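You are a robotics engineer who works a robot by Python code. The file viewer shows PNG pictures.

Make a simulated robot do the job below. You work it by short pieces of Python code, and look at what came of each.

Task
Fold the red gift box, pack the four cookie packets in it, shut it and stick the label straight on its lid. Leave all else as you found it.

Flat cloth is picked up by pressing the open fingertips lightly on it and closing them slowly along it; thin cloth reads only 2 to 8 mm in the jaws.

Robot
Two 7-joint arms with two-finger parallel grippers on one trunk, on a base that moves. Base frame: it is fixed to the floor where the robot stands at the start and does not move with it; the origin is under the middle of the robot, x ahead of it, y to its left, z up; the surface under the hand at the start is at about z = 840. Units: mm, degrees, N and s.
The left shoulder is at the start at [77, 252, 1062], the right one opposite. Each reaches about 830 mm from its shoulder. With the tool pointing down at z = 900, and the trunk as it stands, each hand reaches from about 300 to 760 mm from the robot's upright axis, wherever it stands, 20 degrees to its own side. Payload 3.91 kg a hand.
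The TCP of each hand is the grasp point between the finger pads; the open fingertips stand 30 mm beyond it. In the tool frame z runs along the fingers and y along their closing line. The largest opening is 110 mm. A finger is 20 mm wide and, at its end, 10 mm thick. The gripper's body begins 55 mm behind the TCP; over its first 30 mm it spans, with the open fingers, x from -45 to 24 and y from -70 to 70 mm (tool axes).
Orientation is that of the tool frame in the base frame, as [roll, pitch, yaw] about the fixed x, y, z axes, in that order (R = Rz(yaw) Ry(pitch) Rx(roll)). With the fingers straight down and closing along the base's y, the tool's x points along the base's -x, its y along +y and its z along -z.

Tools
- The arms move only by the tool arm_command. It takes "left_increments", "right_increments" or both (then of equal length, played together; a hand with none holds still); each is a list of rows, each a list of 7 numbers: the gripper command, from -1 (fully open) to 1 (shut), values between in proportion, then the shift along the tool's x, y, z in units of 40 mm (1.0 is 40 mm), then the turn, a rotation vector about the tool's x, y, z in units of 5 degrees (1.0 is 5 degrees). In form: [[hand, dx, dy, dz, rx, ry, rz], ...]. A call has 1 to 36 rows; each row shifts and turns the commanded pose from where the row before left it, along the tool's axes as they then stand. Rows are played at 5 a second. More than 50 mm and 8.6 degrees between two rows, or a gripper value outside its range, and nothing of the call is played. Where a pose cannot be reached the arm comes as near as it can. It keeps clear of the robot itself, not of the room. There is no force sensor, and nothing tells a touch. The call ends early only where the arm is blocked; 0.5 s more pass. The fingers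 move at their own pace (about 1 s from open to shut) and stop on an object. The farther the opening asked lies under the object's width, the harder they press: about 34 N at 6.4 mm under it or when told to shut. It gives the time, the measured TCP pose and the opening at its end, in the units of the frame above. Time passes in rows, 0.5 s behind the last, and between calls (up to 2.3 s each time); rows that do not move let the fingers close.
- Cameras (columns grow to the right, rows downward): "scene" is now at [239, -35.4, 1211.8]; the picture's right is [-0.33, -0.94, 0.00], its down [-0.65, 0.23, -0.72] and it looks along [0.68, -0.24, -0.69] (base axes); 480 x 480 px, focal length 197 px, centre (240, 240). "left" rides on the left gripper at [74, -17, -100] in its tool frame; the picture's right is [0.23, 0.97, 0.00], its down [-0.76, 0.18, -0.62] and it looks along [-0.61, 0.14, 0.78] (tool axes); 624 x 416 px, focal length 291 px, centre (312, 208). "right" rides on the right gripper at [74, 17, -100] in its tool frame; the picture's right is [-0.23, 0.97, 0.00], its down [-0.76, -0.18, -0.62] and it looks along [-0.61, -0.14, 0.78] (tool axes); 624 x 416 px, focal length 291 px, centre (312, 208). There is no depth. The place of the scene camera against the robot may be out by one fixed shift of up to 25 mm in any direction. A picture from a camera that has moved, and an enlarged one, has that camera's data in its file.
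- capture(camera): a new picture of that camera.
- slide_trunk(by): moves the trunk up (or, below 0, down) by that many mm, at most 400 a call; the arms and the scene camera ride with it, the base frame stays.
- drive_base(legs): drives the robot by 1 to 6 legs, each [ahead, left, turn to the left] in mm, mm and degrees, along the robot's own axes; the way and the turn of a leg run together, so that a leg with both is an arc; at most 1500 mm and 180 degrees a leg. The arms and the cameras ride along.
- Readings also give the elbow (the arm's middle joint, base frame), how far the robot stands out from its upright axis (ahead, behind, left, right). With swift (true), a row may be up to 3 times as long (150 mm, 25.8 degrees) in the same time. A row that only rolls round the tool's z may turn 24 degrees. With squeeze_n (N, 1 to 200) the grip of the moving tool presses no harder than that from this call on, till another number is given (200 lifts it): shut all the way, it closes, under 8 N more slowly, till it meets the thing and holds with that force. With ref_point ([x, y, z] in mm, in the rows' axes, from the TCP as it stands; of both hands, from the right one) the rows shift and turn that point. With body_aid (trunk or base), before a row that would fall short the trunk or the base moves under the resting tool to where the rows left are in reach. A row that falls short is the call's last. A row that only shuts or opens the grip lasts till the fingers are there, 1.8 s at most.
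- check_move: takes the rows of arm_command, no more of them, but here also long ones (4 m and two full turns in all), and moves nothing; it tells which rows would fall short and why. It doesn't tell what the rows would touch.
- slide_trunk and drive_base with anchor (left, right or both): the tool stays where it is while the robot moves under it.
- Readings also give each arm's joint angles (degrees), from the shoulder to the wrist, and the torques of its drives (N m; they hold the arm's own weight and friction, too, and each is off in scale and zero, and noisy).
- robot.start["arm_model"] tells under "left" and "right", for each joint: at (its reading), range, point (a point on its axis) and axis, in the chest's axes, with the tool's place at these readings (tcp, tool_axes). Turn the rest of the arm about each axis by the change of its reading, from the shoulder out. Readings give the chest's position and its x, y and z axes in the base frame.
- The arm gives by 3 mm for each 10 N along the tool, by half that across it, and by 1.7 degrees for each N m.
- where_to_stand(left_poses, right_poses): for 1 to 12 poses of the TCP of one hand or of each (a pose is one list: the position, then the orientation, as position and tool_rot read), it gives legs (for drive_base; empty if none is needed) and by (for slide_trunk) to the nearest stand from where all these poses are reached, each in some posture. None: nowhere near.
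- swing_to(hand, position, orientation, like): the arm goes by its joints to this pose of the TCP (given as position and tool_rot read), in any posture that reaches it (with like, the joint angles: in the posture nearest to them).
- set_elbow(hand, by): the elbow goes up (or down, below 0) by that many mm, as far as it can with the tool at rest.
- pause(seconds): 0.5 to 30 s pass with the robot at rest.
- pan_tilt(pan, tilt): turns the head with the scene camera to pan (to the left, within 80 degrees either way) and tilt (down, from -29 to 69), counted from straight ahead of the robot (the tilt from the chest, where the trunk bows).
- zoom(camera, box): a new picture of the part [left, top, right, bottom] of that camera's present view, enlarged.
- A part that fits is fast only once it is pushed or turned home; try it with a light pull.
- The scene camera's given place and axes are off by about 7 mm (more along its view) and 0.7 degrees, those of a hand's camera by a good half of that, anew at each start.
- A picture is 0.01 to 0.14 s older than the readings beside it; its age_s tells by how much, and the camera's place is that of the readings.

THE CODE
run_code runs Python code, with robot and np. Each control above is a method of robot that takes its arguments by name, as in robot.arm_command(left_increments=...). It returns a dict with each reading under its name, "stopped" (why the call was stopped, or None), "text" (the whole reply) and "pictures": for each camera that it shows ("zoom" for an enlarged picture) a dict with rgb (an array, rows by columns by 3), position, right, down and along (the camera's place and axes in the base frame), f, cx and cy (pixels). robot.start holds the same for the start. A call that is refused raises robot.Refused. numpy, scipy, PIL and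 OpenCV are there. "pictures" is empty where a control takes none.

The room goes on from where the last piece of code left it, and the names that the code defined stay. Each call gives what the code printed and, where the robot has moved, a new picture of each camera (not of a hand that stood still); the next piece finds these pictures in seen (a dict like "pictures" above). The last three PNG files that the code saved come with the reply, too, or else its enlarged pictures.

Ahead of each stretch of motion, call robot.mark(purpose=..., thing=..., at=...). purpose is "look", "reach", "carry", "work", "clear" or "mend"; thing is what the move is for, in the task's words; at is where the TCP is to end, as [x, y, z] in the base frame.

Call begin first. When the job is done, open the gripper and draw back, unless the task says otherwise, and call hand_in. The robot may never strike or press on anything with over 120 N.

Request:
begin()

```text
The code runs in /workdir/runs/start0.
clock: 0.0
left_position: [486.7, 108.1, 999.4]
left_tool_rot: [180.0, 0.0, -179.9]
left_opening: 109.9
left_joint angles: [121.5, 26.3, -67.0, 101.2, 94.0, -112.4, 75.7]
left_joint torques: [26.3, 0.81, 6.54, -0.3, 0.05, -0.1, 0.02]
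left_elbow: [388.5, 373.4, 1072.1]
right_position: [480.2, -344.8, 1010.9]
right_tool_rot: [-180.0, 0.1, -180.0]
right_opening: 110.2
right_joint angles: [1.6, 129.8, 34.7, 105.6, 121.9, -79.1, 34.7]
right_joint torques: [12.76, 8.24, 7.11, -4.88, -0.02, -0.19, 0.05]
right_elbow: [214.8, -496.1, 1244.6]
trunk travel left (down, up): [-325.0, 189.0]
robot x, y, heading: [0.4, -0.8, -0.0]
stands out: [532.0, 311.0, 447.0, 578.0]
chest position: [60.2, -0.7, 1072.0]
chest axes: [[0.8457, 0.0, -0.5337], [0.0, 1.0, 0.0], [0.5337, 0.0, 0.8457]]
head pan, tilt: [-19.4, 43.7]
at 0 s; pictures: scene, right, left
```

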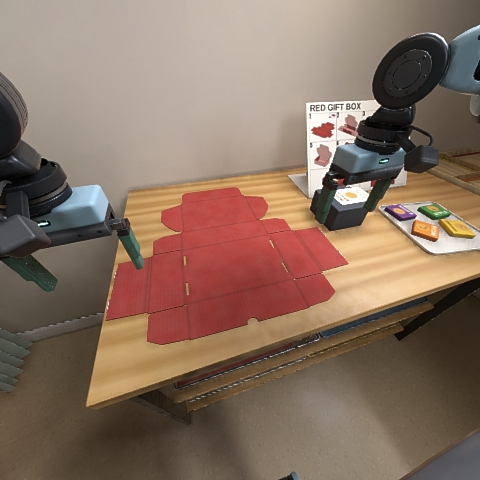

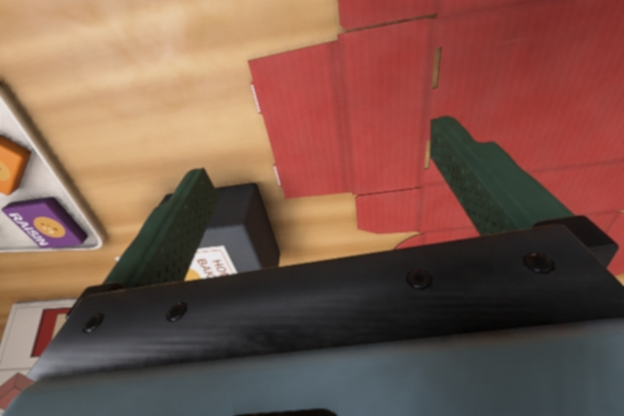

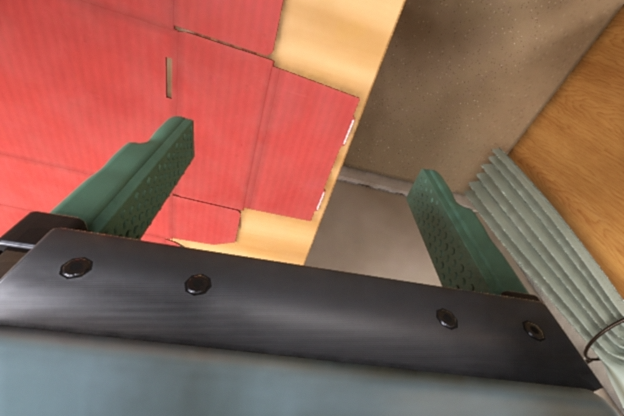

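```python
import json
from PIL import Image
print({k:v for k,v in robot.start.items() if k not in('pictures','text')})
for k,p in robot.start['pictures'].items():
    print(k,{a:b for a,b in p.items() if a!='rgb'})
r=robot.zoom(camera='scene',box=[295,90,415,210])
r=robot.zoom(camera='scene',box=[90,150,360,420])
r=robot.zoom(camera='scene',box=[300,140,480,320])
```

```text
{'stopped': None, 'clock': 0.0, 'left_position': [486.7, 108.1, 999.4], 'left_tool_rot': [180.0, 0.0, -179.9], 'left_opening': 109.9, 'left_joint angles': [121.5, 26.3, -67.0, 101.2, 94.0, -112.4, 75.7], 'left_joint torques': [26.3, 0.81, 6.54, -0.3, 0.05, -0.1, 0.02], 'left_elbow': [388.5, 373.4, 1072.1], 'right_position': [480.2, -344.8, 1010.9], 'right_tool_rot': [-180.0, 0.1, -180.0], 'right_opening': 110.2, 'right_joint angles': [1.6, 129.8, 34.7, 105.6, 121.9, -79.1, 34.7], 'right_joint torques': [12.76, 8.24, 7.11, -4.88, -0.02, -0.19, 0.05], 'right_elbow': [214.8, -496.1, 1244.6], 'trunk travel left (down, up)': [-325.0, 189.0], 'robot x, y, heading': [0.4, -0.8, -0.0], 'stands out': [532.0, 311.0, 447.0, 578.0], 'chest position': [60.2, -0.7, 1072.0], 'chest axes': [[0.8457, 0.0, -0.5337], [0.0, 1.0, 0.0], [0.5337, 0.0, 0.8457]], 'head pan, tilt': [-19.4, 43.7], 'arm_model': {'left': {'at': [121.54, 26.3, -66.95, 101.24, 94.0, -112.4, 75.69], 'range': [[-66.0, 170.0], [-23.0, 147.0], [-147.0, 147.0], [2.0, 144.0], [-164.0, 164.0], [-115.0, 115.0], [-172.0, 172.0]], 'point': [[20.0, 182.0, 0.0], [20.0, 252.0, 0.0], [96.3, 296.2, 46.8], [278.6, 374.7, 172.5], [301.0, 294.9, 233.2], [299.1, 107.8, 326.2], [328.4, 107.8, 279.7]], 'axis': [[0.0, -1.0, 0.0], [-0.5231, 0.0, 0.8523], [-0.764, -0.4431, -0.469], [0.6292, -0.351, -0.6935], [0.009, 0.8955, -0.445], [-0.8192, -0.2486, -0.5169], [-0.5337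, 0.0001, 0.8457]], 'slides': [False, False, False, False, False, False, False], 'tcp': [400.5, 107.8, 165.5], 'tool_axes': [[-0.8457, -0.0015, -0.5337], [-0.0012, 1.0, -0.0009], [0.5337, -0.0001, -0.8457]]}, 'right': {'at': [1.62, 129.77, 34.73, 105.65, 121.86, -79.11, 34.67], 'range': [[-66.0, 170.0], [-23.0, 147.0], [-147.0, 147.0], [2.0, 144.0], [-164.0, 164.0], [-115.0, 115.0], [-172.0, 172.0]], 'point': [[20.0, -182.0, 0.0], [20.0, -252.0, 0.0], [18.2, -328.7, 63.8], [38.2, -496.9, 226.6], [121.3, -461.2, 275.5], [285.1, -344.6, 332.2], [314.5, -344.6, 285.7]], 'axis': [[0.0, -1.0, 0.0], [-0.9996, 0.0, -0.0283], [-0.0181, -0.7686, 0.6395], [-0.5874, 0.5257, 0.6153], [0.784, 0.5582, 0.2715], [0.4805, -0.8227, 0.3038], [0.534, -0.0003, -0.8455]], 'slides': [False, False, False, False, False, False, False], 'tcp': [386.6, -344.7, 171.6], 'tool_axes': [[-0.8455, 0.0004, -0.534], [0.0005, 1.0, -0.0001], [0.534, -0.0003, -0.8455]]}}}
scene {'position': array([ 239. ,  -35.4, 1211.8]), 'right': array([-0.3329, -0.943 ,  0.    ]), 'down': array([-0.6513,  0.2299, -0.7231]), 'along': array([ 0.6819, -0.2407, -0.6907]), 'f': 196.8, 'cx': 240.0, 'cy': 240.0, 'age_s': 0.015}
right {'position': array([ 404.7, -328. , 1112.7]), 'right': array([ 2.284e-01,  9.736e-01, -8.000e-04]), 'down': array([ 0.7605, -0.1779,  0.6244]), 'along': array([ 0.6078, -0.1432, -0.7811]), 'f': 291.0, 'cx': 312.0, 'cy': 208.0, 'age_s': 0.027}
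left {'position': array([ 414.1,   91.4, 1099.4]), 'right': array([-2.294e-01,  9.733e-01, -8.000e-04]), 'down': array([0.7613, 0.18  , 0.6229]), 'along': array([ 0.6064,  0.1422, -0.7823]), 'f': 291.0, 'cx': 312.0, 'cy': 208.0, 'age_s': 0.045}
at 0 s; pictures: 002_zoom.png, 003_zoom.png, 004_zoom.png
```

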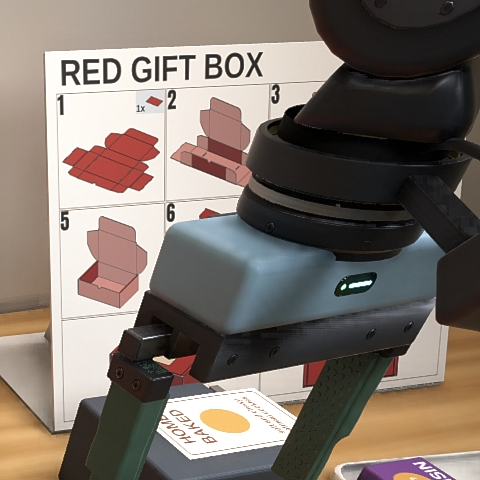

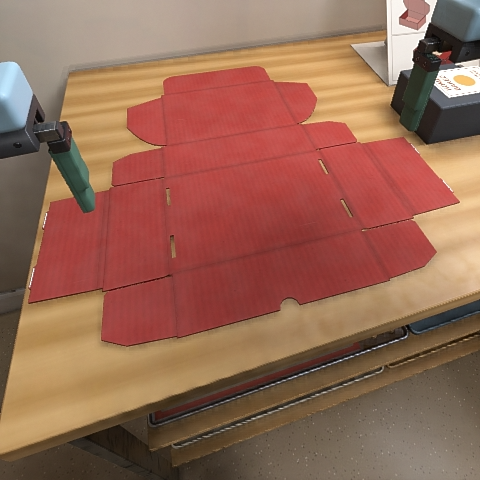

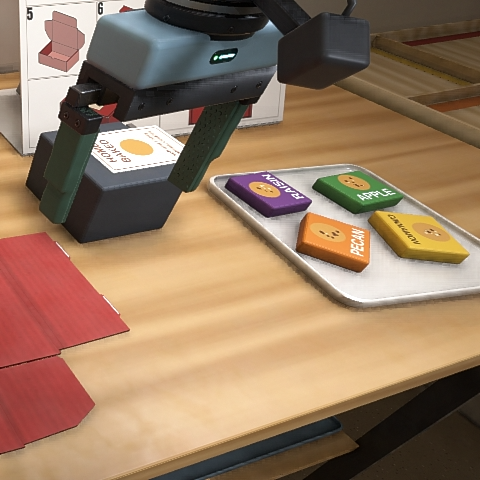

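```python
import cv2
from scipy.spatial.transform import Rotation as Rot
def proj(p,P):
    P=np.asarray(P,float); d=P-p['position']
    z=d@p['along']
    return np.stack([p['cx']+p['f']*(d@p['right'])/z,p['cy']+p['f']*(d@p['down'])/z],-1)
def ray(p,u,v):
    d=p['along']+(u-p['cx'])/p['f']*p['right']+(v-p['cy'])/p['f']*p['down']
    return d/np.linalg.norm(d)
def onz(p,u,v,z):
    d=ray(p,u,v); return p['position']+d*(z-p['position'][2])/d[2]
def topview(p,z,xr,yr,s=1.0,grid=50):
    xs=np.arange(xr[1],xr[0],-1/s); ys=np.arange(yr[1],yr[0],-1/s)
    X,Y=np.meshgrid(xs,ys,indexing='ij')
    P=np.stack([X,Y,np.full_like(X,z)],-1)
    uv=proj(p,P).astype(np.float32)
    im=cv2.remap(np.ascontiguousarray(p['rgb']),uv[...,0]-.5,uv[...,1]-.5,cv2.INTER_CUBIC)
    if grid:
        for x in range(int(np.ceil(xr[0]/grid))*grid,xr[1],grid):
            r=int((xr[1]-x)*s); cv2.line(im,(0,r),(12,r),(255,255,255),1); cv2.putText(im,str(x),(14,r+4),0,0.4,(255,255,255),1)
            for y in range(int(np.ceil(yr[0]/grid))*grid,yr[1],grid):
                c=int((yr[1]-y)*s); cv2.drawMarker(im,(c,r),(0,255,255),cv2.MARKER_CROSS,5,1)
        for y in range(int(np.ceil(yr[0]/grid))*grid,yr[1],grid):
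            c=int((yr[1]-y)*s); cv2.putText(im,str(y),(c-14,12),0,0.4,(255,255,255),1)
    return im
def save(im,n): Image.fromarray(im).save(n)
zs=robot.zoom(camera='scene',box=[90,150,360,420])['pictures']['zoom']
print({a:b for a,b in zs.items() if a!='rgb'}, zs['rgb'].shape)
save(topview(zs,840,(330,950),(-420,220),1.5),'top.png')
S0=robot.start['pictures']
save(topview(S0['left'],840,(330,950),(-420,220),1.5),'topL.png')
save(topview(S0['right'],840,(330,950),(-620,20),1.5),'topR.png')
```

```text
{'position': array([ 239. ,  -35.4, 1211.8]), 'right': array([-0.3329, -0.943 ,  0.    ]), 'down': array([-0.6513,  0.2299, -0.7231]), 'along': array([ 0.6819, -0.2407, -0.6907]), 'f': 349.8, 'cx': 266.7, 'cy': 160.0, 'age_s': 0.015} (480, 480, 3)
at 0 s; pictures: top.png, topL.png, topR.png
```

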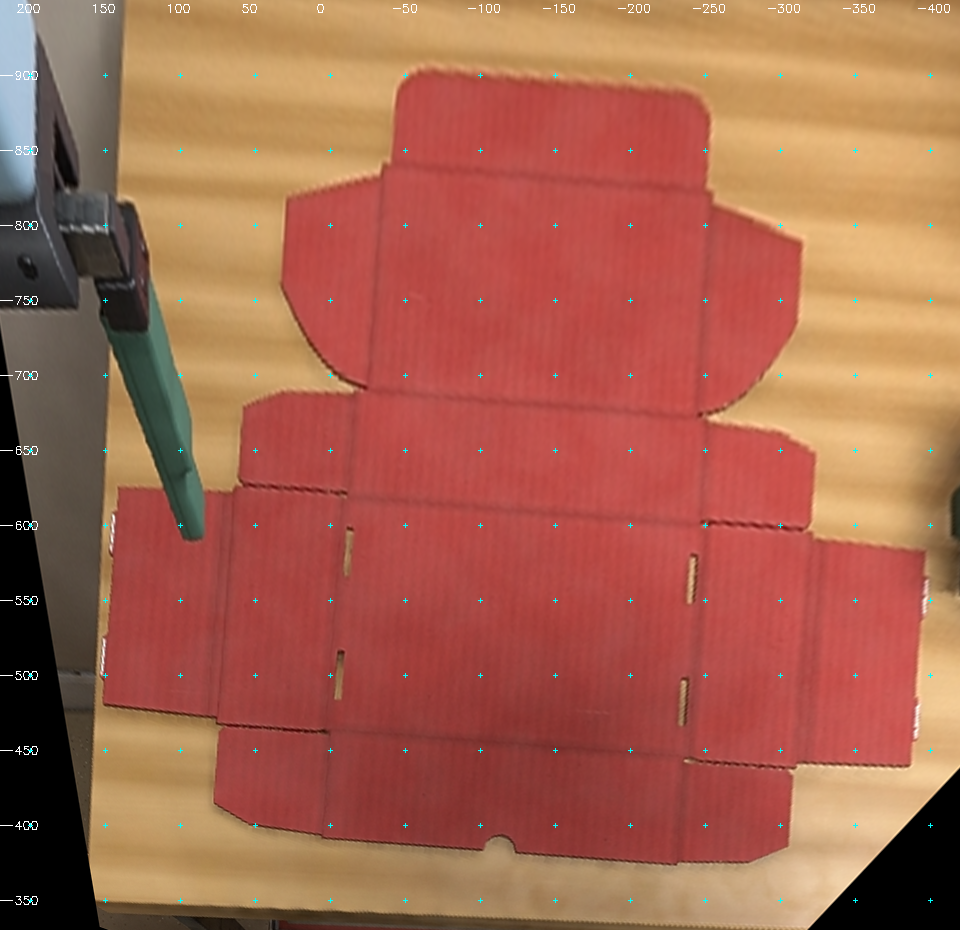

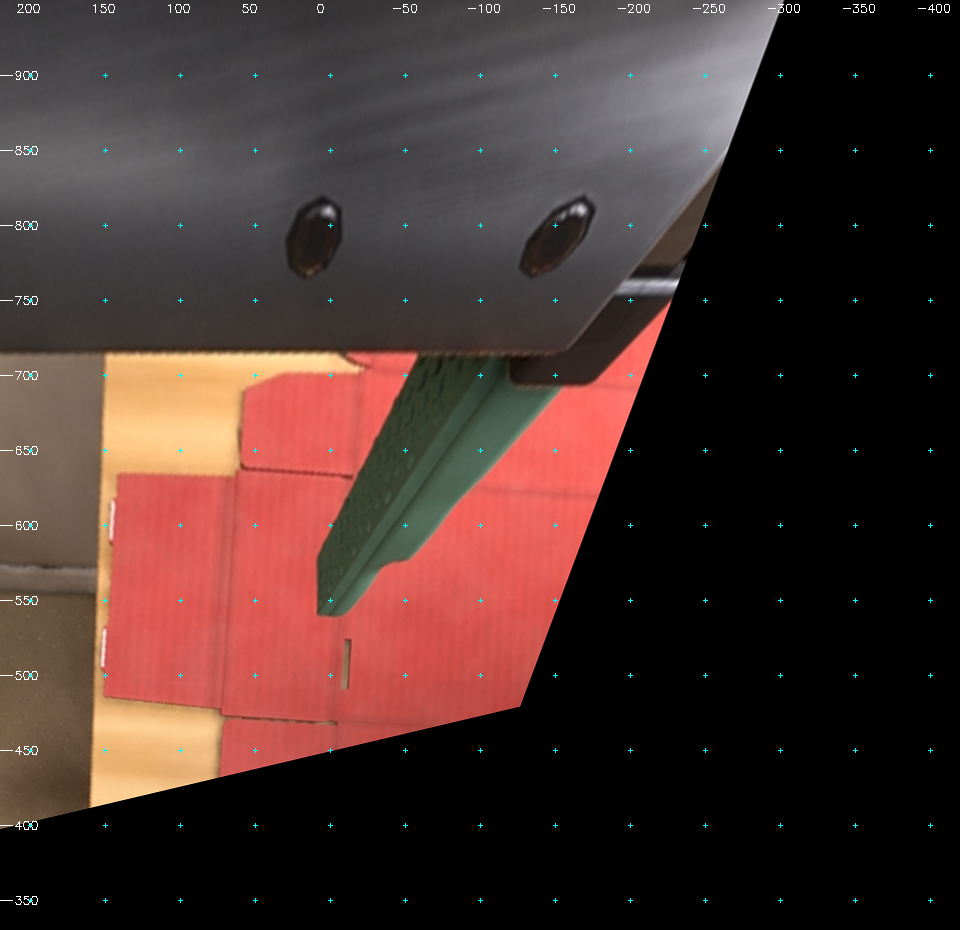

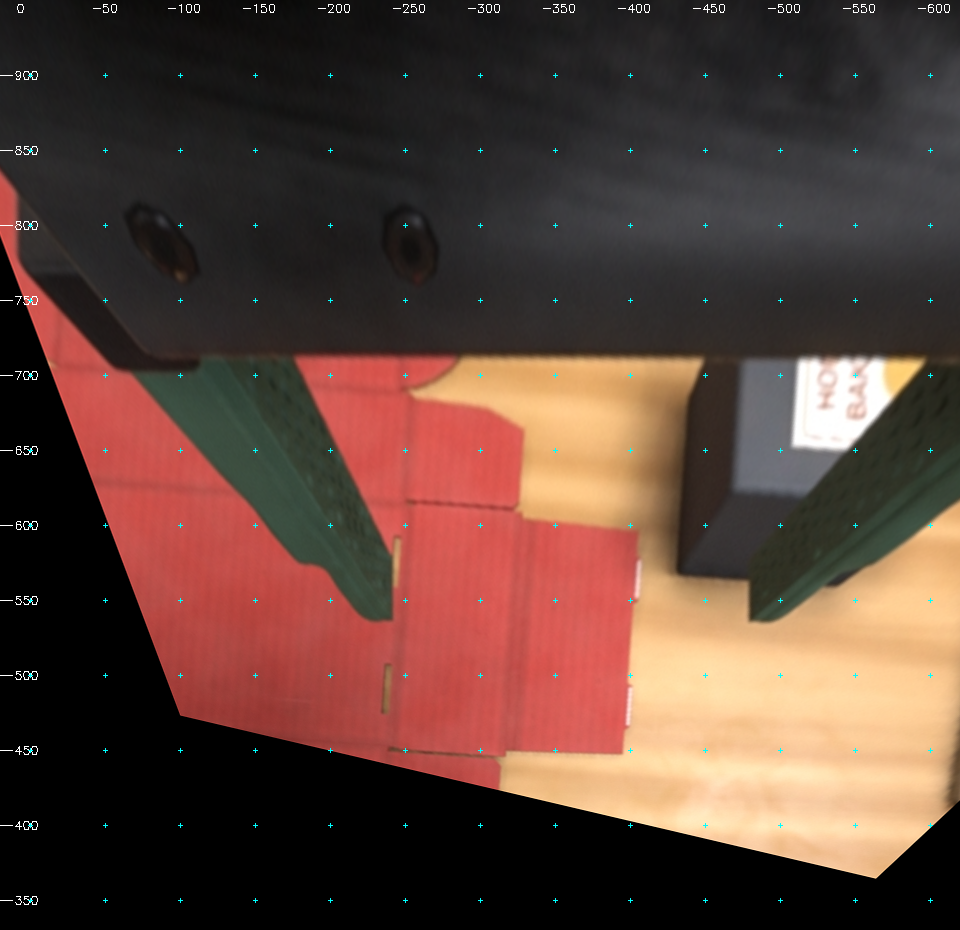

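```python
def Z(cam,box): return robot.zoom(camera=cam,box=[float(b) for b in box])['pictures']['zoom']
def mosaic(cam,box,step,k):
    # returns a hi-res picture dict, k x enlarged
    l,t,r,b=box
    out=np.zeros((int((b-t)*k),int((r-l)*k),3),np.uint8)
    for y in range(t,b,step):
        for x in range(l,r,step):
            z=Z(cam,[x,y,x+step,y+step])
            im=cv2.resize(z['rgb'],(int(step*k),int(step*k)),interpolation=cv2.INTER_AREA)
            out[int((y-t)*k):int((y-t+step)*k),int((x-l)*k):int((x-l+step)*k)]=im
            if x==l and y==t: z0=z
    p=dict(z0); sc=step*k/z0['rgb'].shape[1]
    p['rgb']=out; p['f']=z0['f']*sc; p['cx']=z0['cx']*sc; p['cy']=z0['cy']*sc
    return p
M0=mosaic('scene',(100,180,420,420),80,6)
print({a:b for a,b in M0.items() if a!='rgb'})
save(topview(M0,840,(350,930),(-420,180),2.0),'top.png')
save(M0['rgb'][:1100,:1600],'m.png')
```

```text
{'position': array([ 239. ,  -35.4, 1211.8]), 'right': array([-0.3329, -0.943 ,  0.    ]), 'down': array([-0.6513,  0.2299, -0.7231]), 'along': array([ 0.6819, -0.2407, -0.6907]), 'f': 1180.5, 'cx': 840.0, 'cy': 360.0, 'age_s': 0.015}
at 0 s; pictures: top.png, m.png
```

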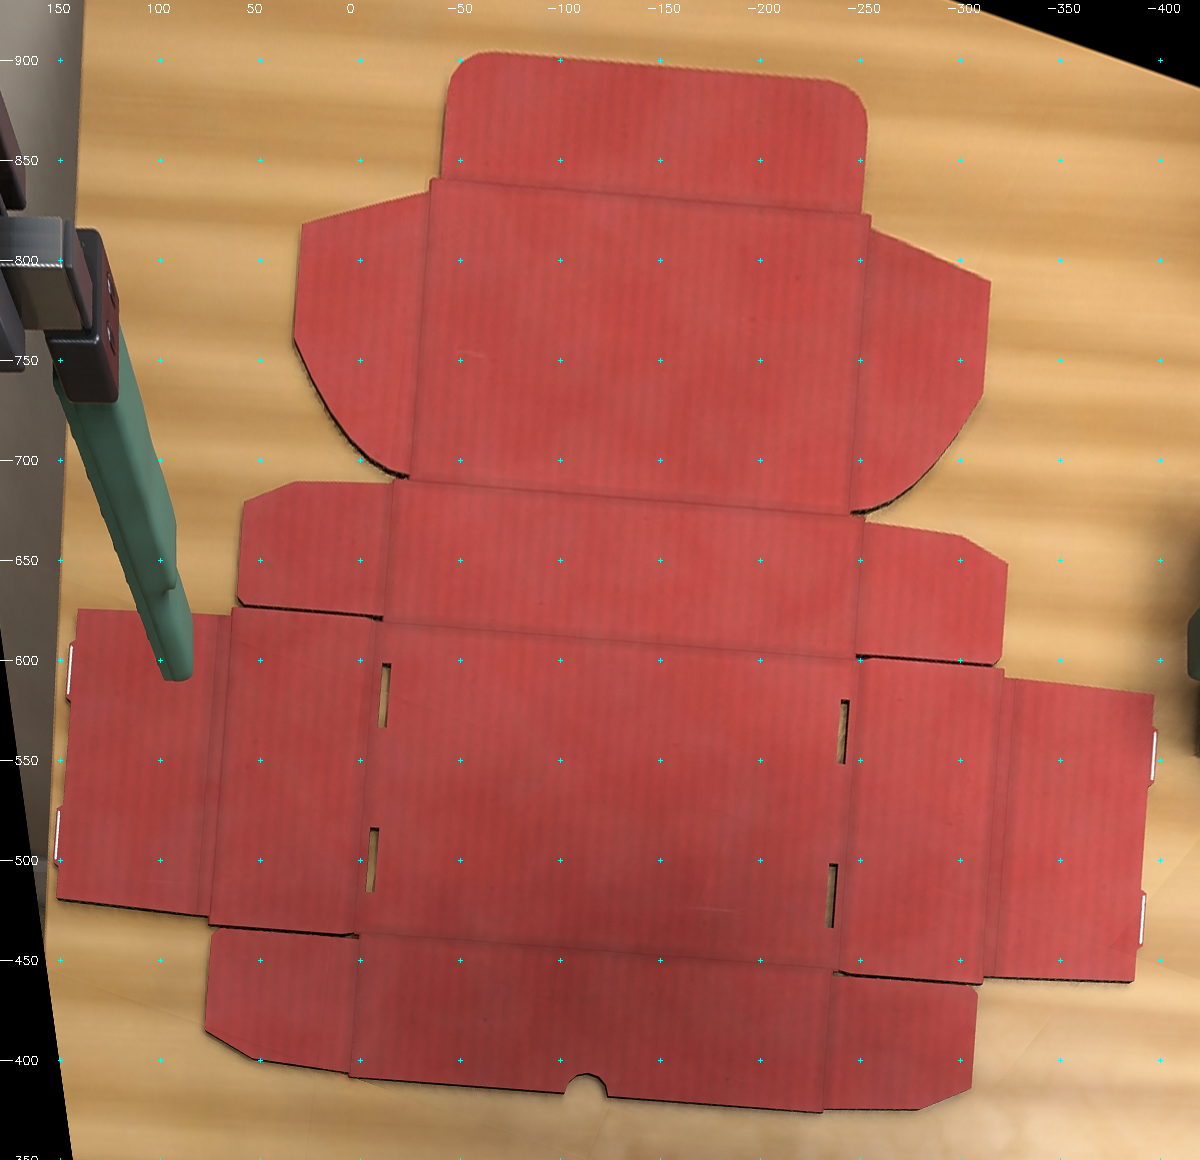

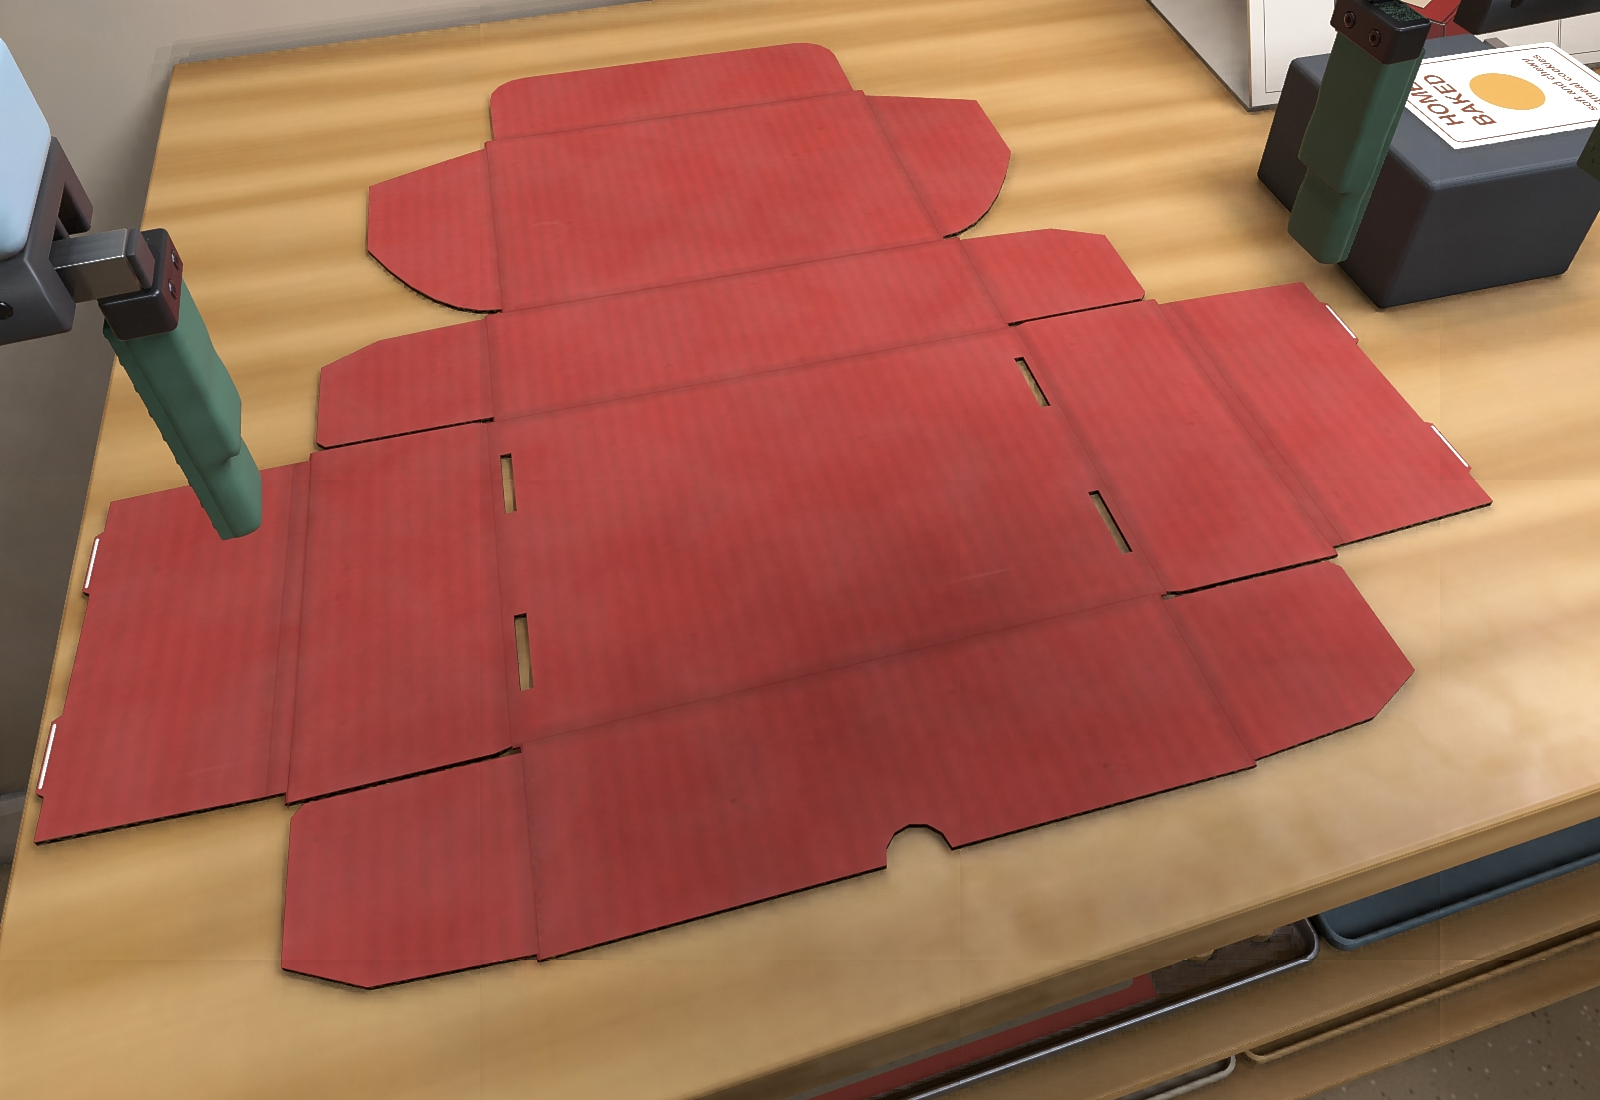

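```python
M1=mosaic('scene',(280,90,480,290),50,6)
save(M1['rgb'],'m1.png')
a=Z('scene',[305,110,345,150]); b=Z('scene',[330,110,370,150]); c=Z('scene',[305,135,345,175])
save(np.hstack([a['rgb'],b['rgb'],c['rgb']]),'card.png')
```

```text
at 0 s; pictures: m1.png, card.png
```

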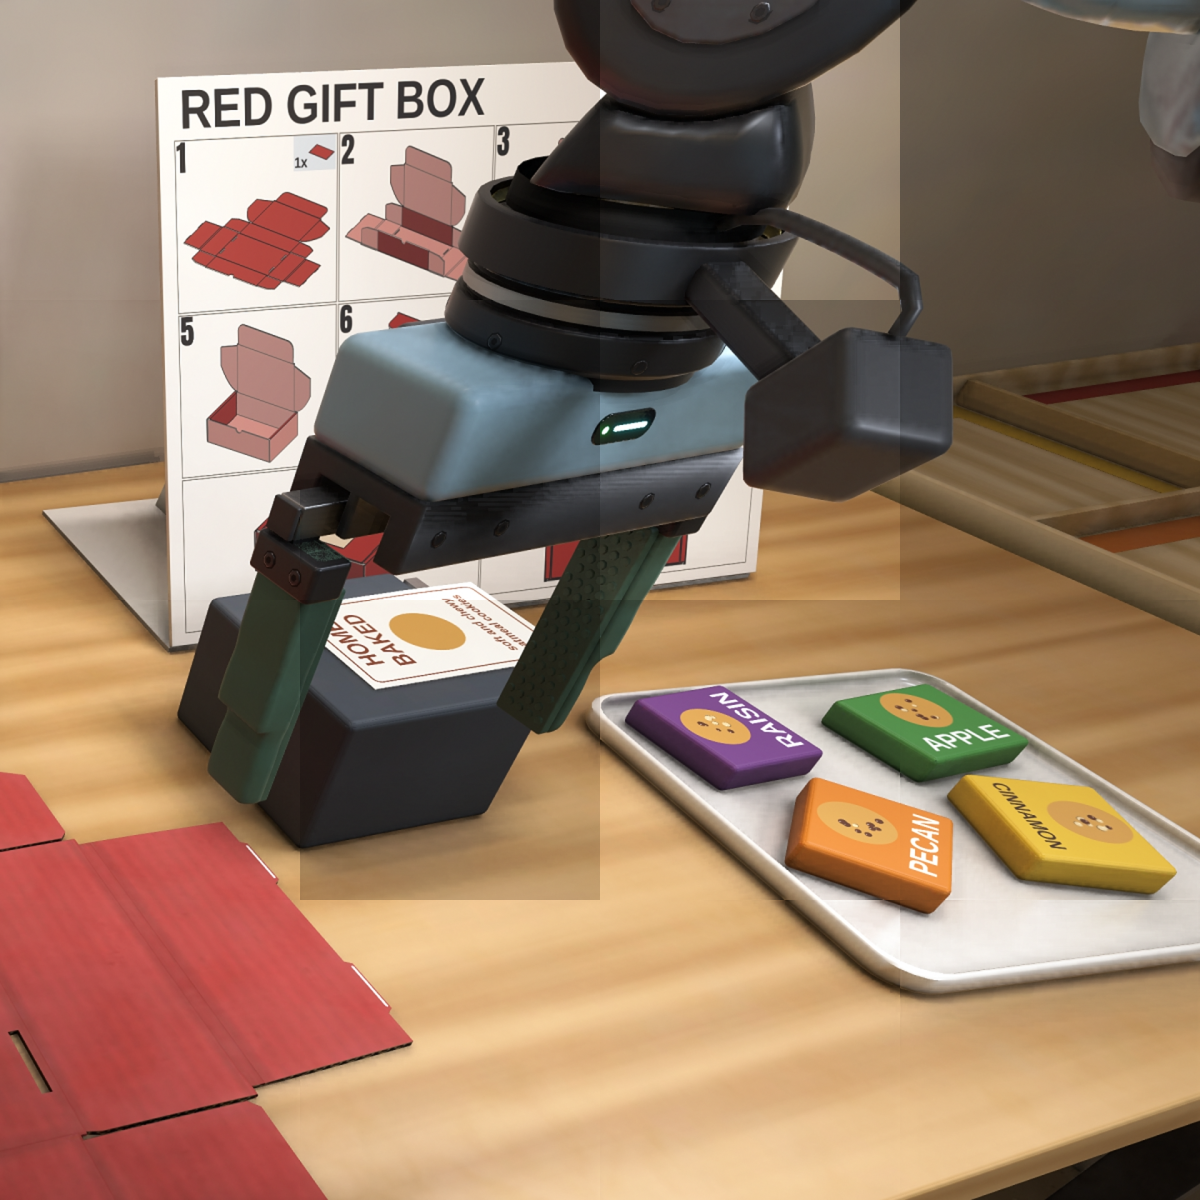

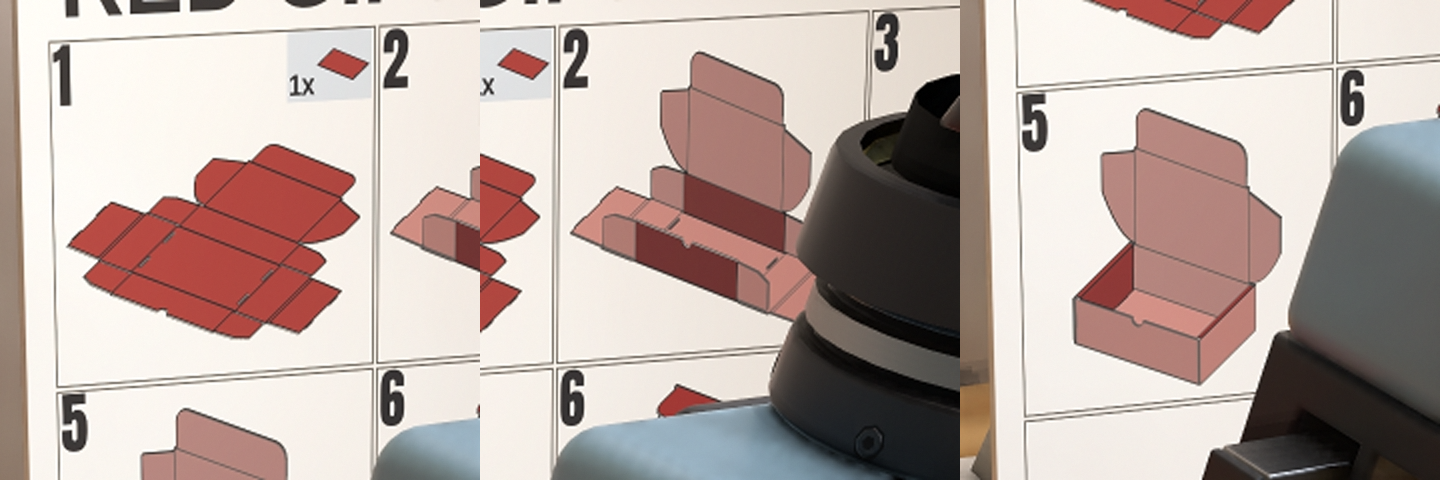

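```python
a=Z('scene',[120,245,150,275]); b=Z('scene',[305,200,335,230]); c=Z('scene',[235,305,265,335])
d=Z('scene',[100,295,130,325]); e=Z('scene',[325,245,355,275]); f=Z('scene',[140,320,170,350])
save(np.vstack([np.hstack([a['rgb'],b['rgb'],c['rgb']]),np.hstack([d['rgb'],e['rgb'],f['rgb']])]),'a.png')
a=Z('left',[110,100,230,180]); b=Z('left',[380,160,500,240]); c=Z('right',[410,100,530,180]); d=Z('right',[130,160,250,240])
print(a['rgb'].shape)
save(np.vstack([np.hstack([a['rgb'],b['rgb']]),np.hstack([c['rgb'],d['rgb']])]),'b.png')
```

```text
(416, 624, 3)
at 0 s; pictures: a.png, b.png
```

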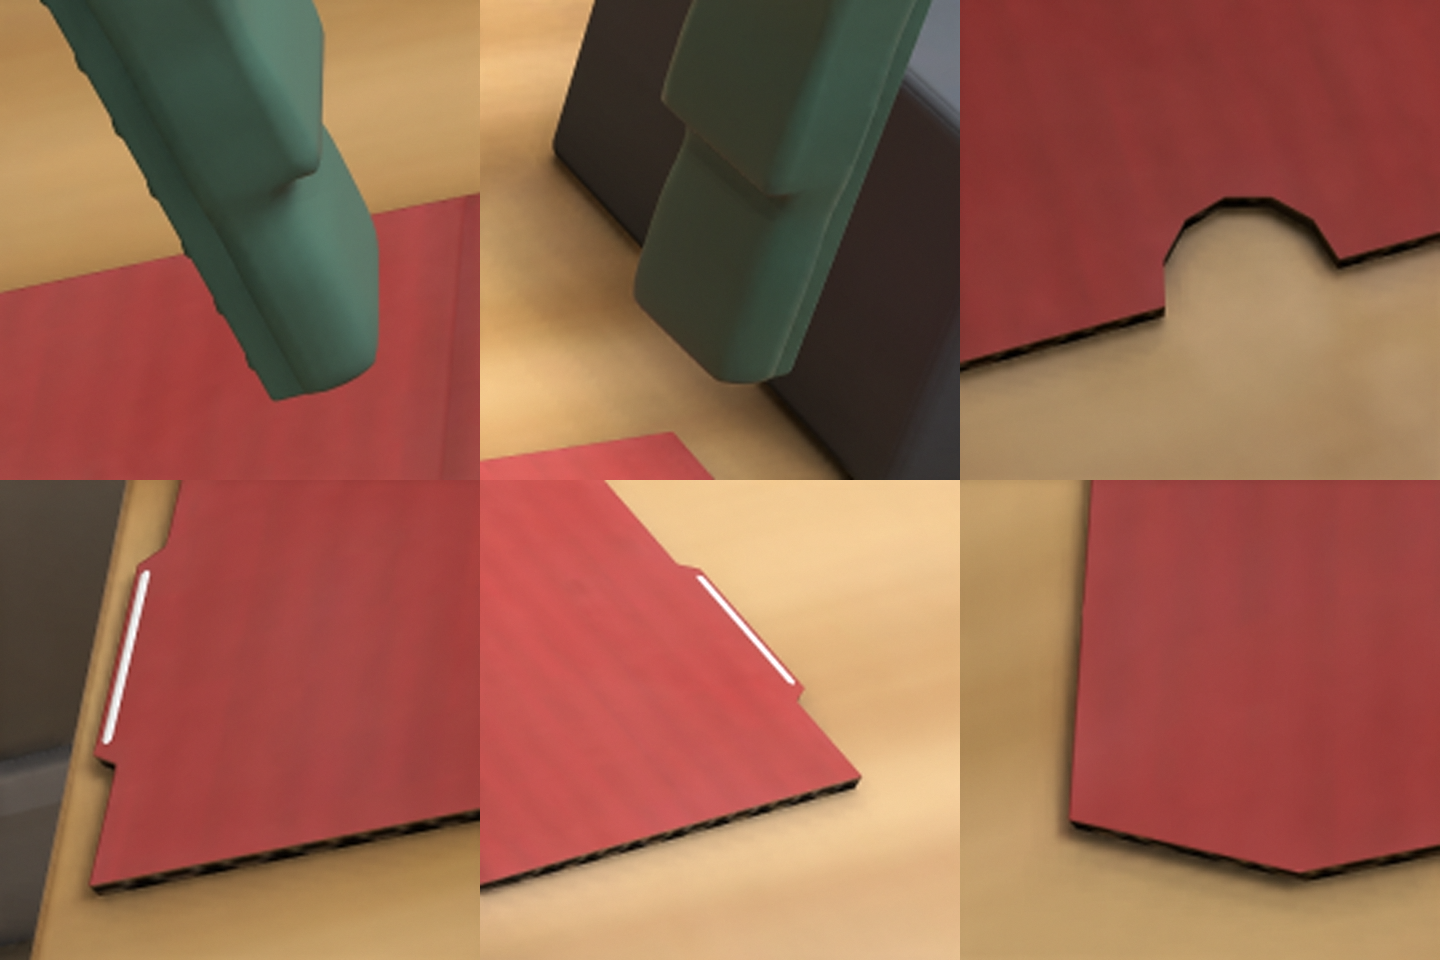

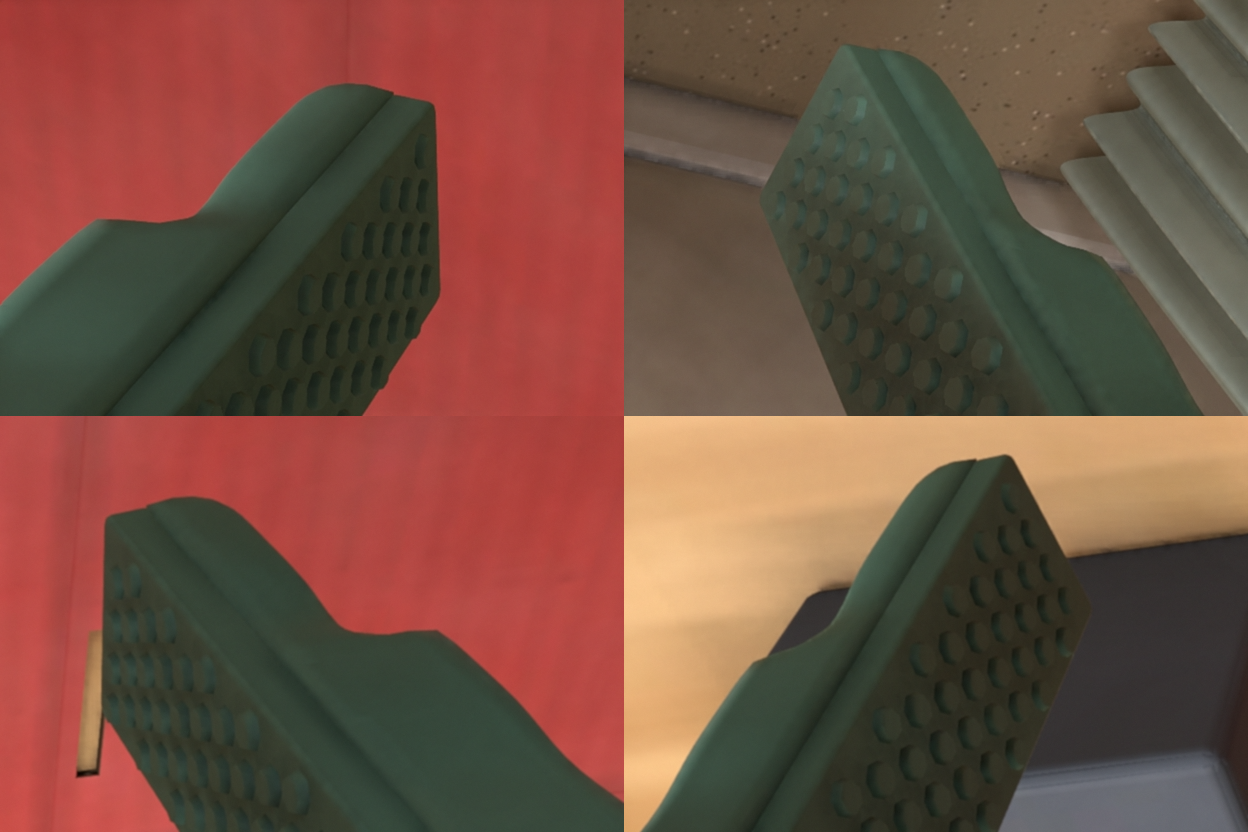

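```python
def mosaic2(cam,box,sx,sy,k):
    l,t,r,b=box
    out=np.zeros((int((b-t)*k),int((r-l)*k),3),np.uint8)
    for y in range(t,b,sy):
        for x in range(l,r,sx):
            z=Z(cam,[x,y,x+sx,y+sy])
            im=cv2.resize(z['rgb'],(int(sx*k),int(sy*k)),interpolation=cv2.INTER_AREA)
            out[int((y-t)*k):int((y-t+sy)*k),int((x-l)*k):int((x-l+sx)*k)]=im
            if x==l and y==t: z0=z
    p=dict(z0); sc=sx*k/z0['rgb'].shape[1]
    p['rgb']=out; p['f']=z0['f']*sc; p['cx']=z0['cx']*sc; p['cy']=z0['cy']*sc
    return p
ML0=mosaic2('left',(0,0,624,312),156,104,4)
MR0=mosaic2('right',(0,0,624,312),156,104,4)
print(ML0['f'],ML0['cx'],ML0['cy'],ML0['position'],MR0['position'])
save(ML0['rgb'][:1100,500:1900],'l.png'); save(MR0['rgb'][:1100,600:2000],'r.png')
```

```text
1164.0 1248.0 832.0 [ 414.1   91.4 1099.4] [ 404.7 -328.  1112.7]
at 0 s; pictures: l.png, r.png
```

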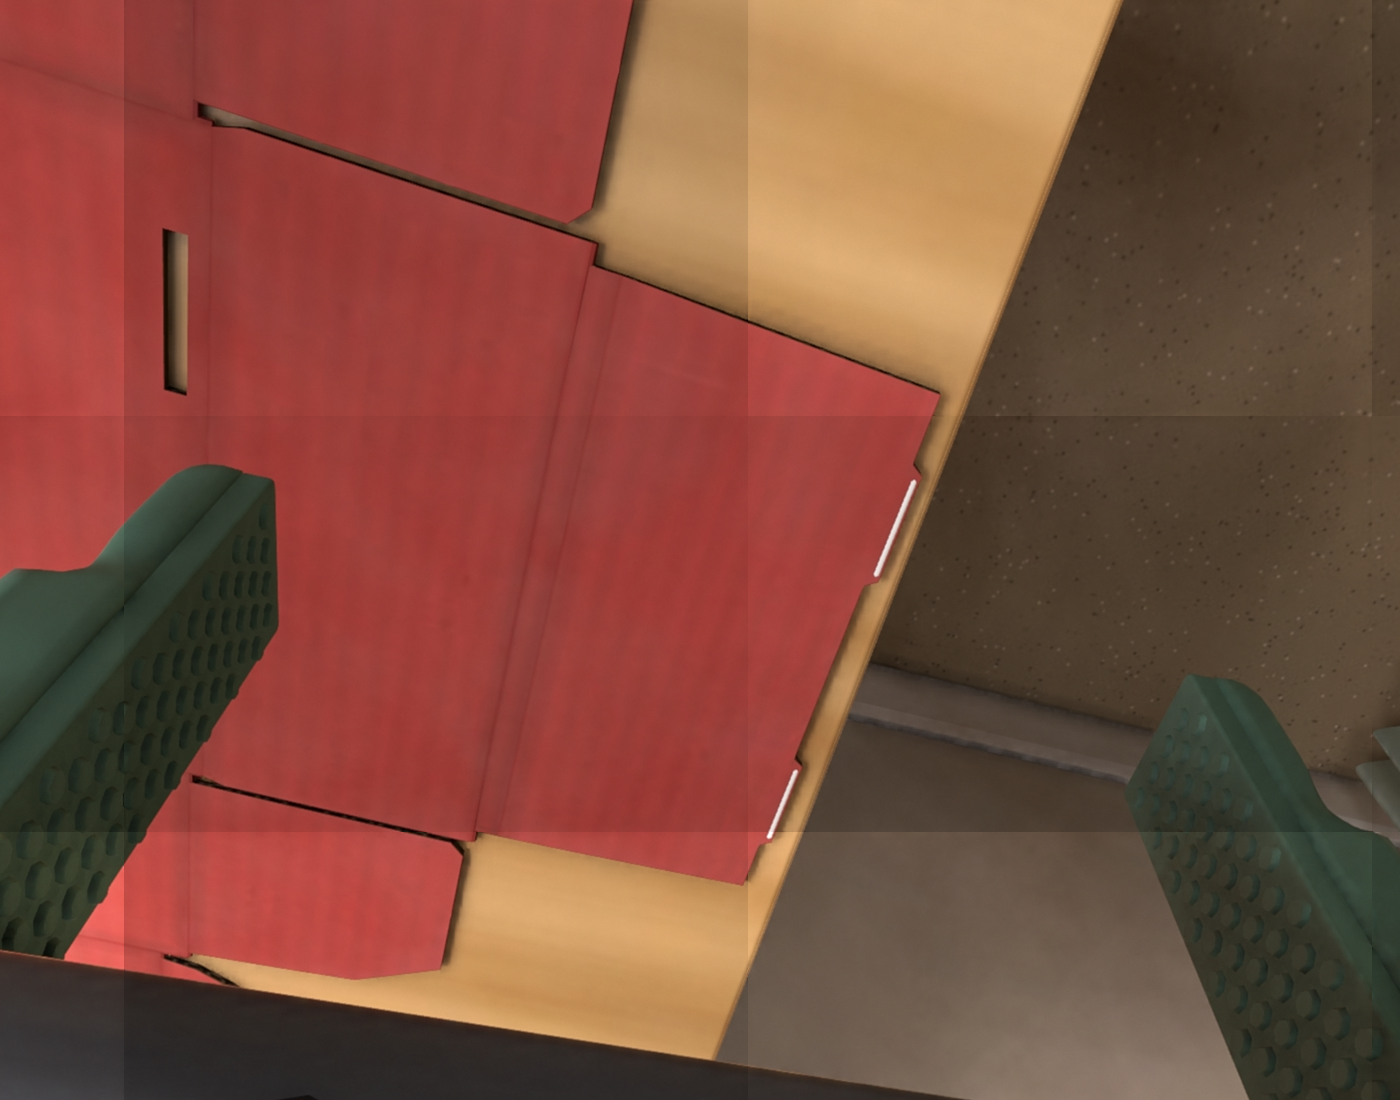

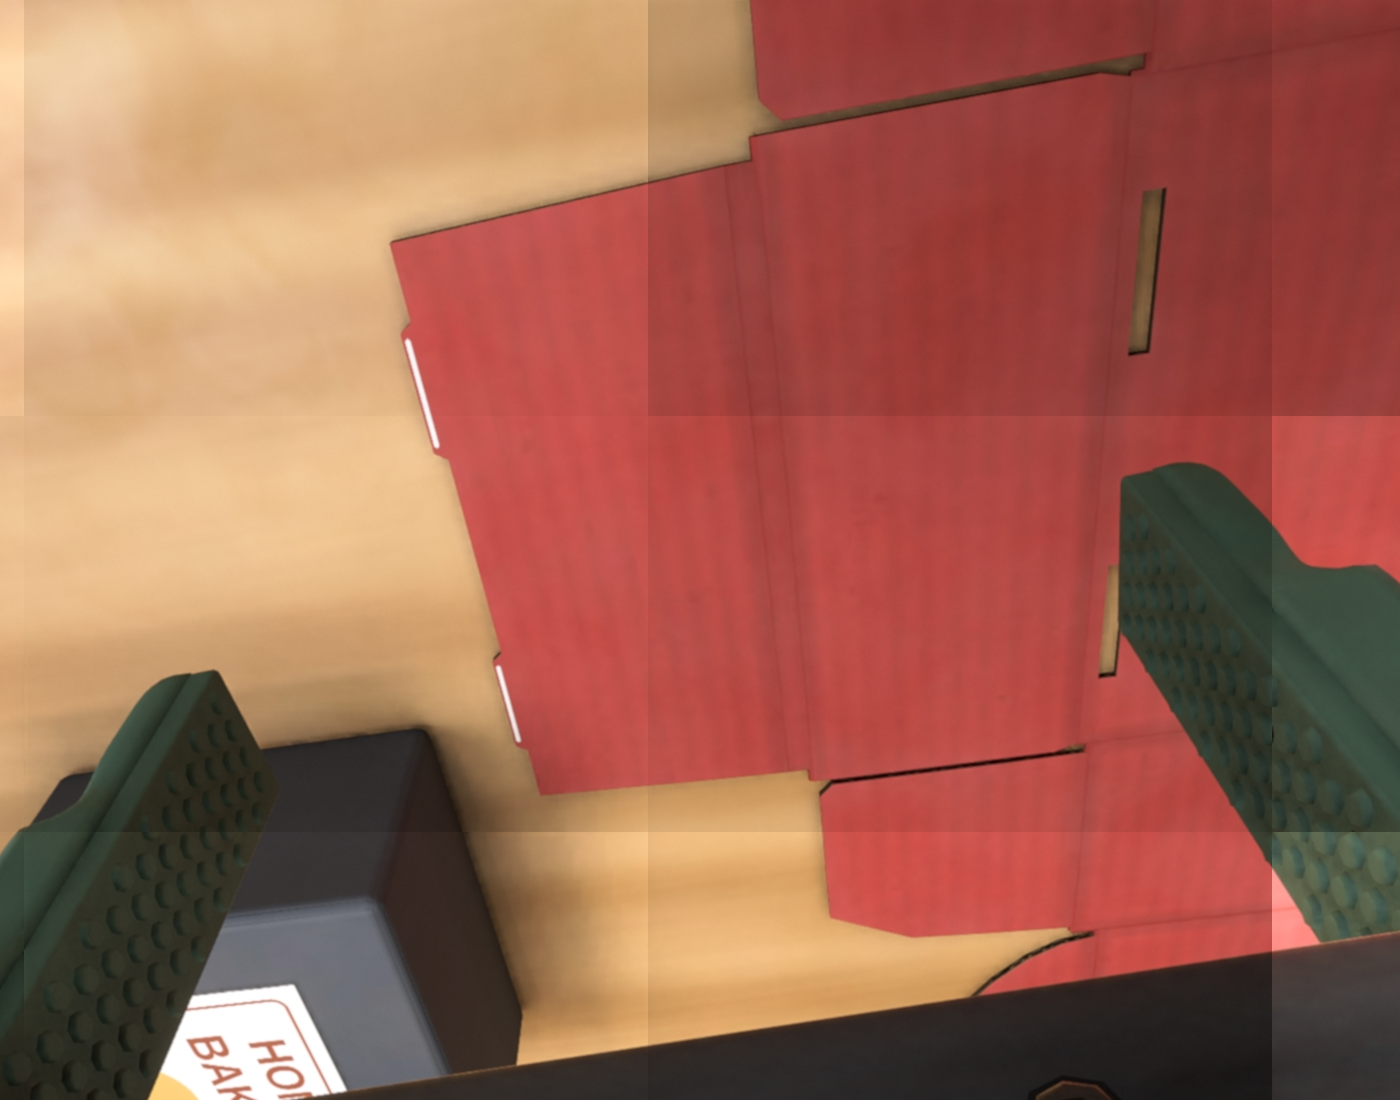

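```python
from scipy.optimize import least_squares
def Rrpy(r): return Rot.from_euler('xyz',r,degrees=True).as_matrix()
def camR(p): return np.stack([p['right'],p['down'],p['along']],1)
def corr(p,c):
    # c: shift in camera axes (3), rotvec deg in camera axes (3)
    R=camR(p); q=dict(p); q['position']=p['position']+R@c[:3]
    R2=R@Rot.from_rotvec(np.radians(c[3:6])).as_matrix()
    q['right'],q['down'],q['along']=R2.T
    return q
st=robot.start
TL=(np.array(st['left_position']),Rrpy(st['left_tool_rot'])); TR=(np.array(st['right_position']),Rrpy(st['right_tool_rot']))
names=dict(inn=(73,270),out=(79,194),ea=(135,191),eb=(144,166),sa=(56,111),sb=(56,116),sc=(25,116),sd=(25,111),fe=(85,191),ff=(81,187),fw=(149,118),lid=(299,110),wa=(272,173),wb=(215,173))
obs=[]
def o(cam,n,sx,sy,u,v): obs.append((cam,n,sx,sy,u,v))
for n,sx,u,v in [('inn',-1,939,394),('inn',1,744,884),('out',-1,597,243),('out',1,474,841),('ea',1,441,967),('eb',1,356,979),('sa',-1,163,229),('sb',-1,189,234),('sc',-1,187,396),('sd',-1,164,390),('fe',-1,592,208),('ff',-1,567,223)]: o('L',n,sx,1,u+500,v)
for n,sx,u,v in [('inn',-1,391,242),('inn',1,540,794),('out',-1,750,137),('out',1,809,780),('ea',1,831,917),('eb',1,915,937),('sb',-1,1144,191),('sa',-1,1166,187),('sd',-1,1149,353),('sc',-1,1128,355),('fe',-1,758,98),('ff',-1,779,119)]: o('R',n,sx,-1,u+600,v)
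for n,sx,sy,u,v in [('inn',-1,1,34,842),('inn',1,1,111,501),('out',-1,1,286,803),('out',1,1,311,453),('ea',1,1,321,366),('eb',1,1,381,340),('inn',-1,-1,1492,502),('inn',1,-1,1305,282),('out',-1,-1,1337,554),('out',1,-1,1155,299),('ea',1,-1,1105,235),('eb',1,-1,1052,229),('fw',-1,1,538,960),('fw',-1,-1,1256,765),('ea',-1,1,281,967),('eb',-1,1,369,987),('ea',-1,-1,1414,670),('eb',-1,-1,1374,716),('lid',1,1,485,142),('lid',1,-1,863,90),('wa',1,1,370,186),('wb',1,1,367,249),('wa',1,-1,977,100),('wb',1,-1,1011,152),('sa',-1,1,532,689),('sb',-1,1,520,691),('sc',-1,1,514,615),('sd',-1,1,527,613),('sa',1,1,511,453),('sb',1,1,500,455),('sb',-1,-1,1132,550),('sc',-1,-1,1099,490),('sb',1,-1,1023,357)]: o('S',n,sx,sy,u,v)
fobs=[('L',TL,1,-1,774,480),('L',TL,-1,-1,779,632),('L',TL,1,1,1690,675),('L',TL,-1,1,1626,792),('R',TR,1,1,1722,478),('R',TR,-1,1,1719,625),('R',TR,1,-1,817,670),('R',TR,-1,-1,877,790),
 ('S',TL,1,-1,(120+274/16-100)*6,(245+400/16-180)*6),('S',TR,1,-1,540+180*6,733-540),('S',TR,-1,-1,497+1080,708-540),('S',TR,1,1,(305+312/16-100)*6,(200+374/16-180)*6)]
keys=list(names)
def res(x,show=False):
    cams={'S':corr(M0,x[0:6]),'L':corr(ML0,x[6:12]),'R':corr(MR0,x[12:18])}
    bx,by,bz,yaw=x[18:22]; fx,fy,fz=x[22:25]; D=x[25:].reshape(-1,2)
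    Rb=Rrpy([0,0,yaw]); r=[]
    for cam,n,sx,sy,u,v in obs:
        d=D[keys.index(n)]; P=np.array([bx,by,bz])+Rb@[sx*d[0],sy*d[1],0]
        e=proj(cams[cam],P)-[u,v]; r+=list(e/1.2)
        if show and np.abs(e).max()>2: print(cam,n,sx,sy,e.round(1))
    for cam,T,sx,sy,u,v in fobs:
        P=T[0]+T[1]@[sx*fx,sy*fy,fz]; e=proj(cams[cam],P)-[u,v]; r+=list(e/3)
        if show: print('f',cam,e.round(1))
    r+=list(x[0:3]/12)+list(x[3:6]/0.5)+list(x[6:9]/2.5)+list(x[9:12]/.3)+list(x[12:15]/2.5)+list(x[15:18]/.3)+[(fx-10)/.7,(fy-55)/.7,(fz-30)/.7,(bz-841.6)/5]
    return np.array(r)
x0=np.r_[np.zeros(18),538,-124,841.6,-4.1,10,55,30,np.array([names[k] for k in keys]).ravel()]
s=least_squares(res,x0); x=s.x; res(x,True)
cov=np.linalg.inv(s.jac.T@s.jac); sd=np.sqrt(np.diag(cov))
np.set_printoptions(suppress=True,precision=2,linewidth=160)
print(x[:18].reshape(3,6)); print(x[18:25],sd[18:25]); print({k:x[25:].reshape(-1,2)[i].round(1) for i,k in enumerate(keys)})
CAL={'scene':x[0:6].copy(),'left':x[6:12].copy(),'right':x[12:18].copy()}
```

```text
S inn 1 -1 [-2.2  0.2]
f L [0.5 0.2]
f L [-0.9 -3.1]
f L [ 0.7 -0.3]
f L [-0.2  2.5]
f R [-0.8  1.2]
f R [-1.  2.]
f R [-0.8 -1. ]
f R [ 2.2 -2. ]
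f S [-0.6 -0.3]
f S [-0.8  2.2]
f S [-0.1 -3.1]
f S [-1.9  0.1]
[[ 0.21 -7.71 -1.28  0.17 -0.05 -0.54]
 [ 1.06 -0.44  3.   -0.13 -0.17  0.08]
 [-0.26  1.83  4.5   0.13 -0.06 -0.31]]
[ 541.43 -127.27  842.19   -3.81    9.67   55.99   29.64] [0.62 0.27 1.03 0.06 0.15 0.27 0.65]
{'inn': array([ 73.1, 274.1]), 'out': array([ 80.3, 197.2]), 'ea': array([133.8, 194.8]), 'eb': array([146.4, 169.5]), 'sa': array([ 58.1, 114.6]), 'sb': array([ 58.2, 119.1]), 'sc': array([ 25.3, 119.1]), 'sd': array([ 25.1, 114.4]), 'fe': array([ 86.5, 195.1]), 'ff': array([ 82.4, 191.1]), 'fw': array([151.8, 120.6]), 'lid': array([304.9, 112.6]), 'wa': array([276.4, 175.6]), 'wb': array([219.2, 175.8])}
at 0 s; pictures: none, as the robot has not moved
```

```python
BOX=dict(c=np.array([541.4,-127.3,842.0]),yaw=-3.81)
def B2W(P,box=None):
    box=box or BOX
    return box['c']+np.asarray(P,float)@Rrpy([0,0,box['yaw']]).T
def W2B(P,box=None):
    box=box or BOX
    return (np.asarray(P,float)-box['c'])@Rrpy([0,0,box['yaw']])
def boxview(p,z,xr,yr,s=2.0,grid=20,box=None):
    xs=np.arange(xr[1],xr[0],-1/s); ys=np.arange(yr[1],yr[0],-1/s)
    X,Y=np.meshgrid(xs,ys,indexing='ij')
    P=B2W(np.stack([X,Y,np.full_like(X,z)],-1),box)
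    uv=proj(p,P).astype(np.float32)
    im=cv2.remap(np.ascontiguousarray(p['rgb']),uv[...,0]-.5,uv[...,1]-.5,cv2.INTER_CUBIC)
    for x in range(int(np.ceil(xr[0]/grid))*grid,xr[1],grid):
        r=int((xr[1]-x)*s); cv2.putText(im,str(x),(2,r+4),0,0.4,(255,255,255),1)
        for y in range(int(np.ceil(yr[0]/grid))*grid,yr[1],grid):
            c=int((yr[1]-y)*s); cv2.drawMarker(im,(c,r),(0,255,255),cv2.MARKER_CROSS,4,1)
    for y in range(int(np.ceil(yr[0]/grid))*grid,yr[1],grid):
        c=int((yr[1]-y)*s); cv2.putText(im,str(y),(c-14,12),0,0.4,(255,255,255),1)
    return im
M0c=corr(M0,CAL['scene'])
save(boxview(M0c,0,(-220,390),(-300,300),2.5),'top.png')
```

```text
at 0 s; pictures: top.png
```

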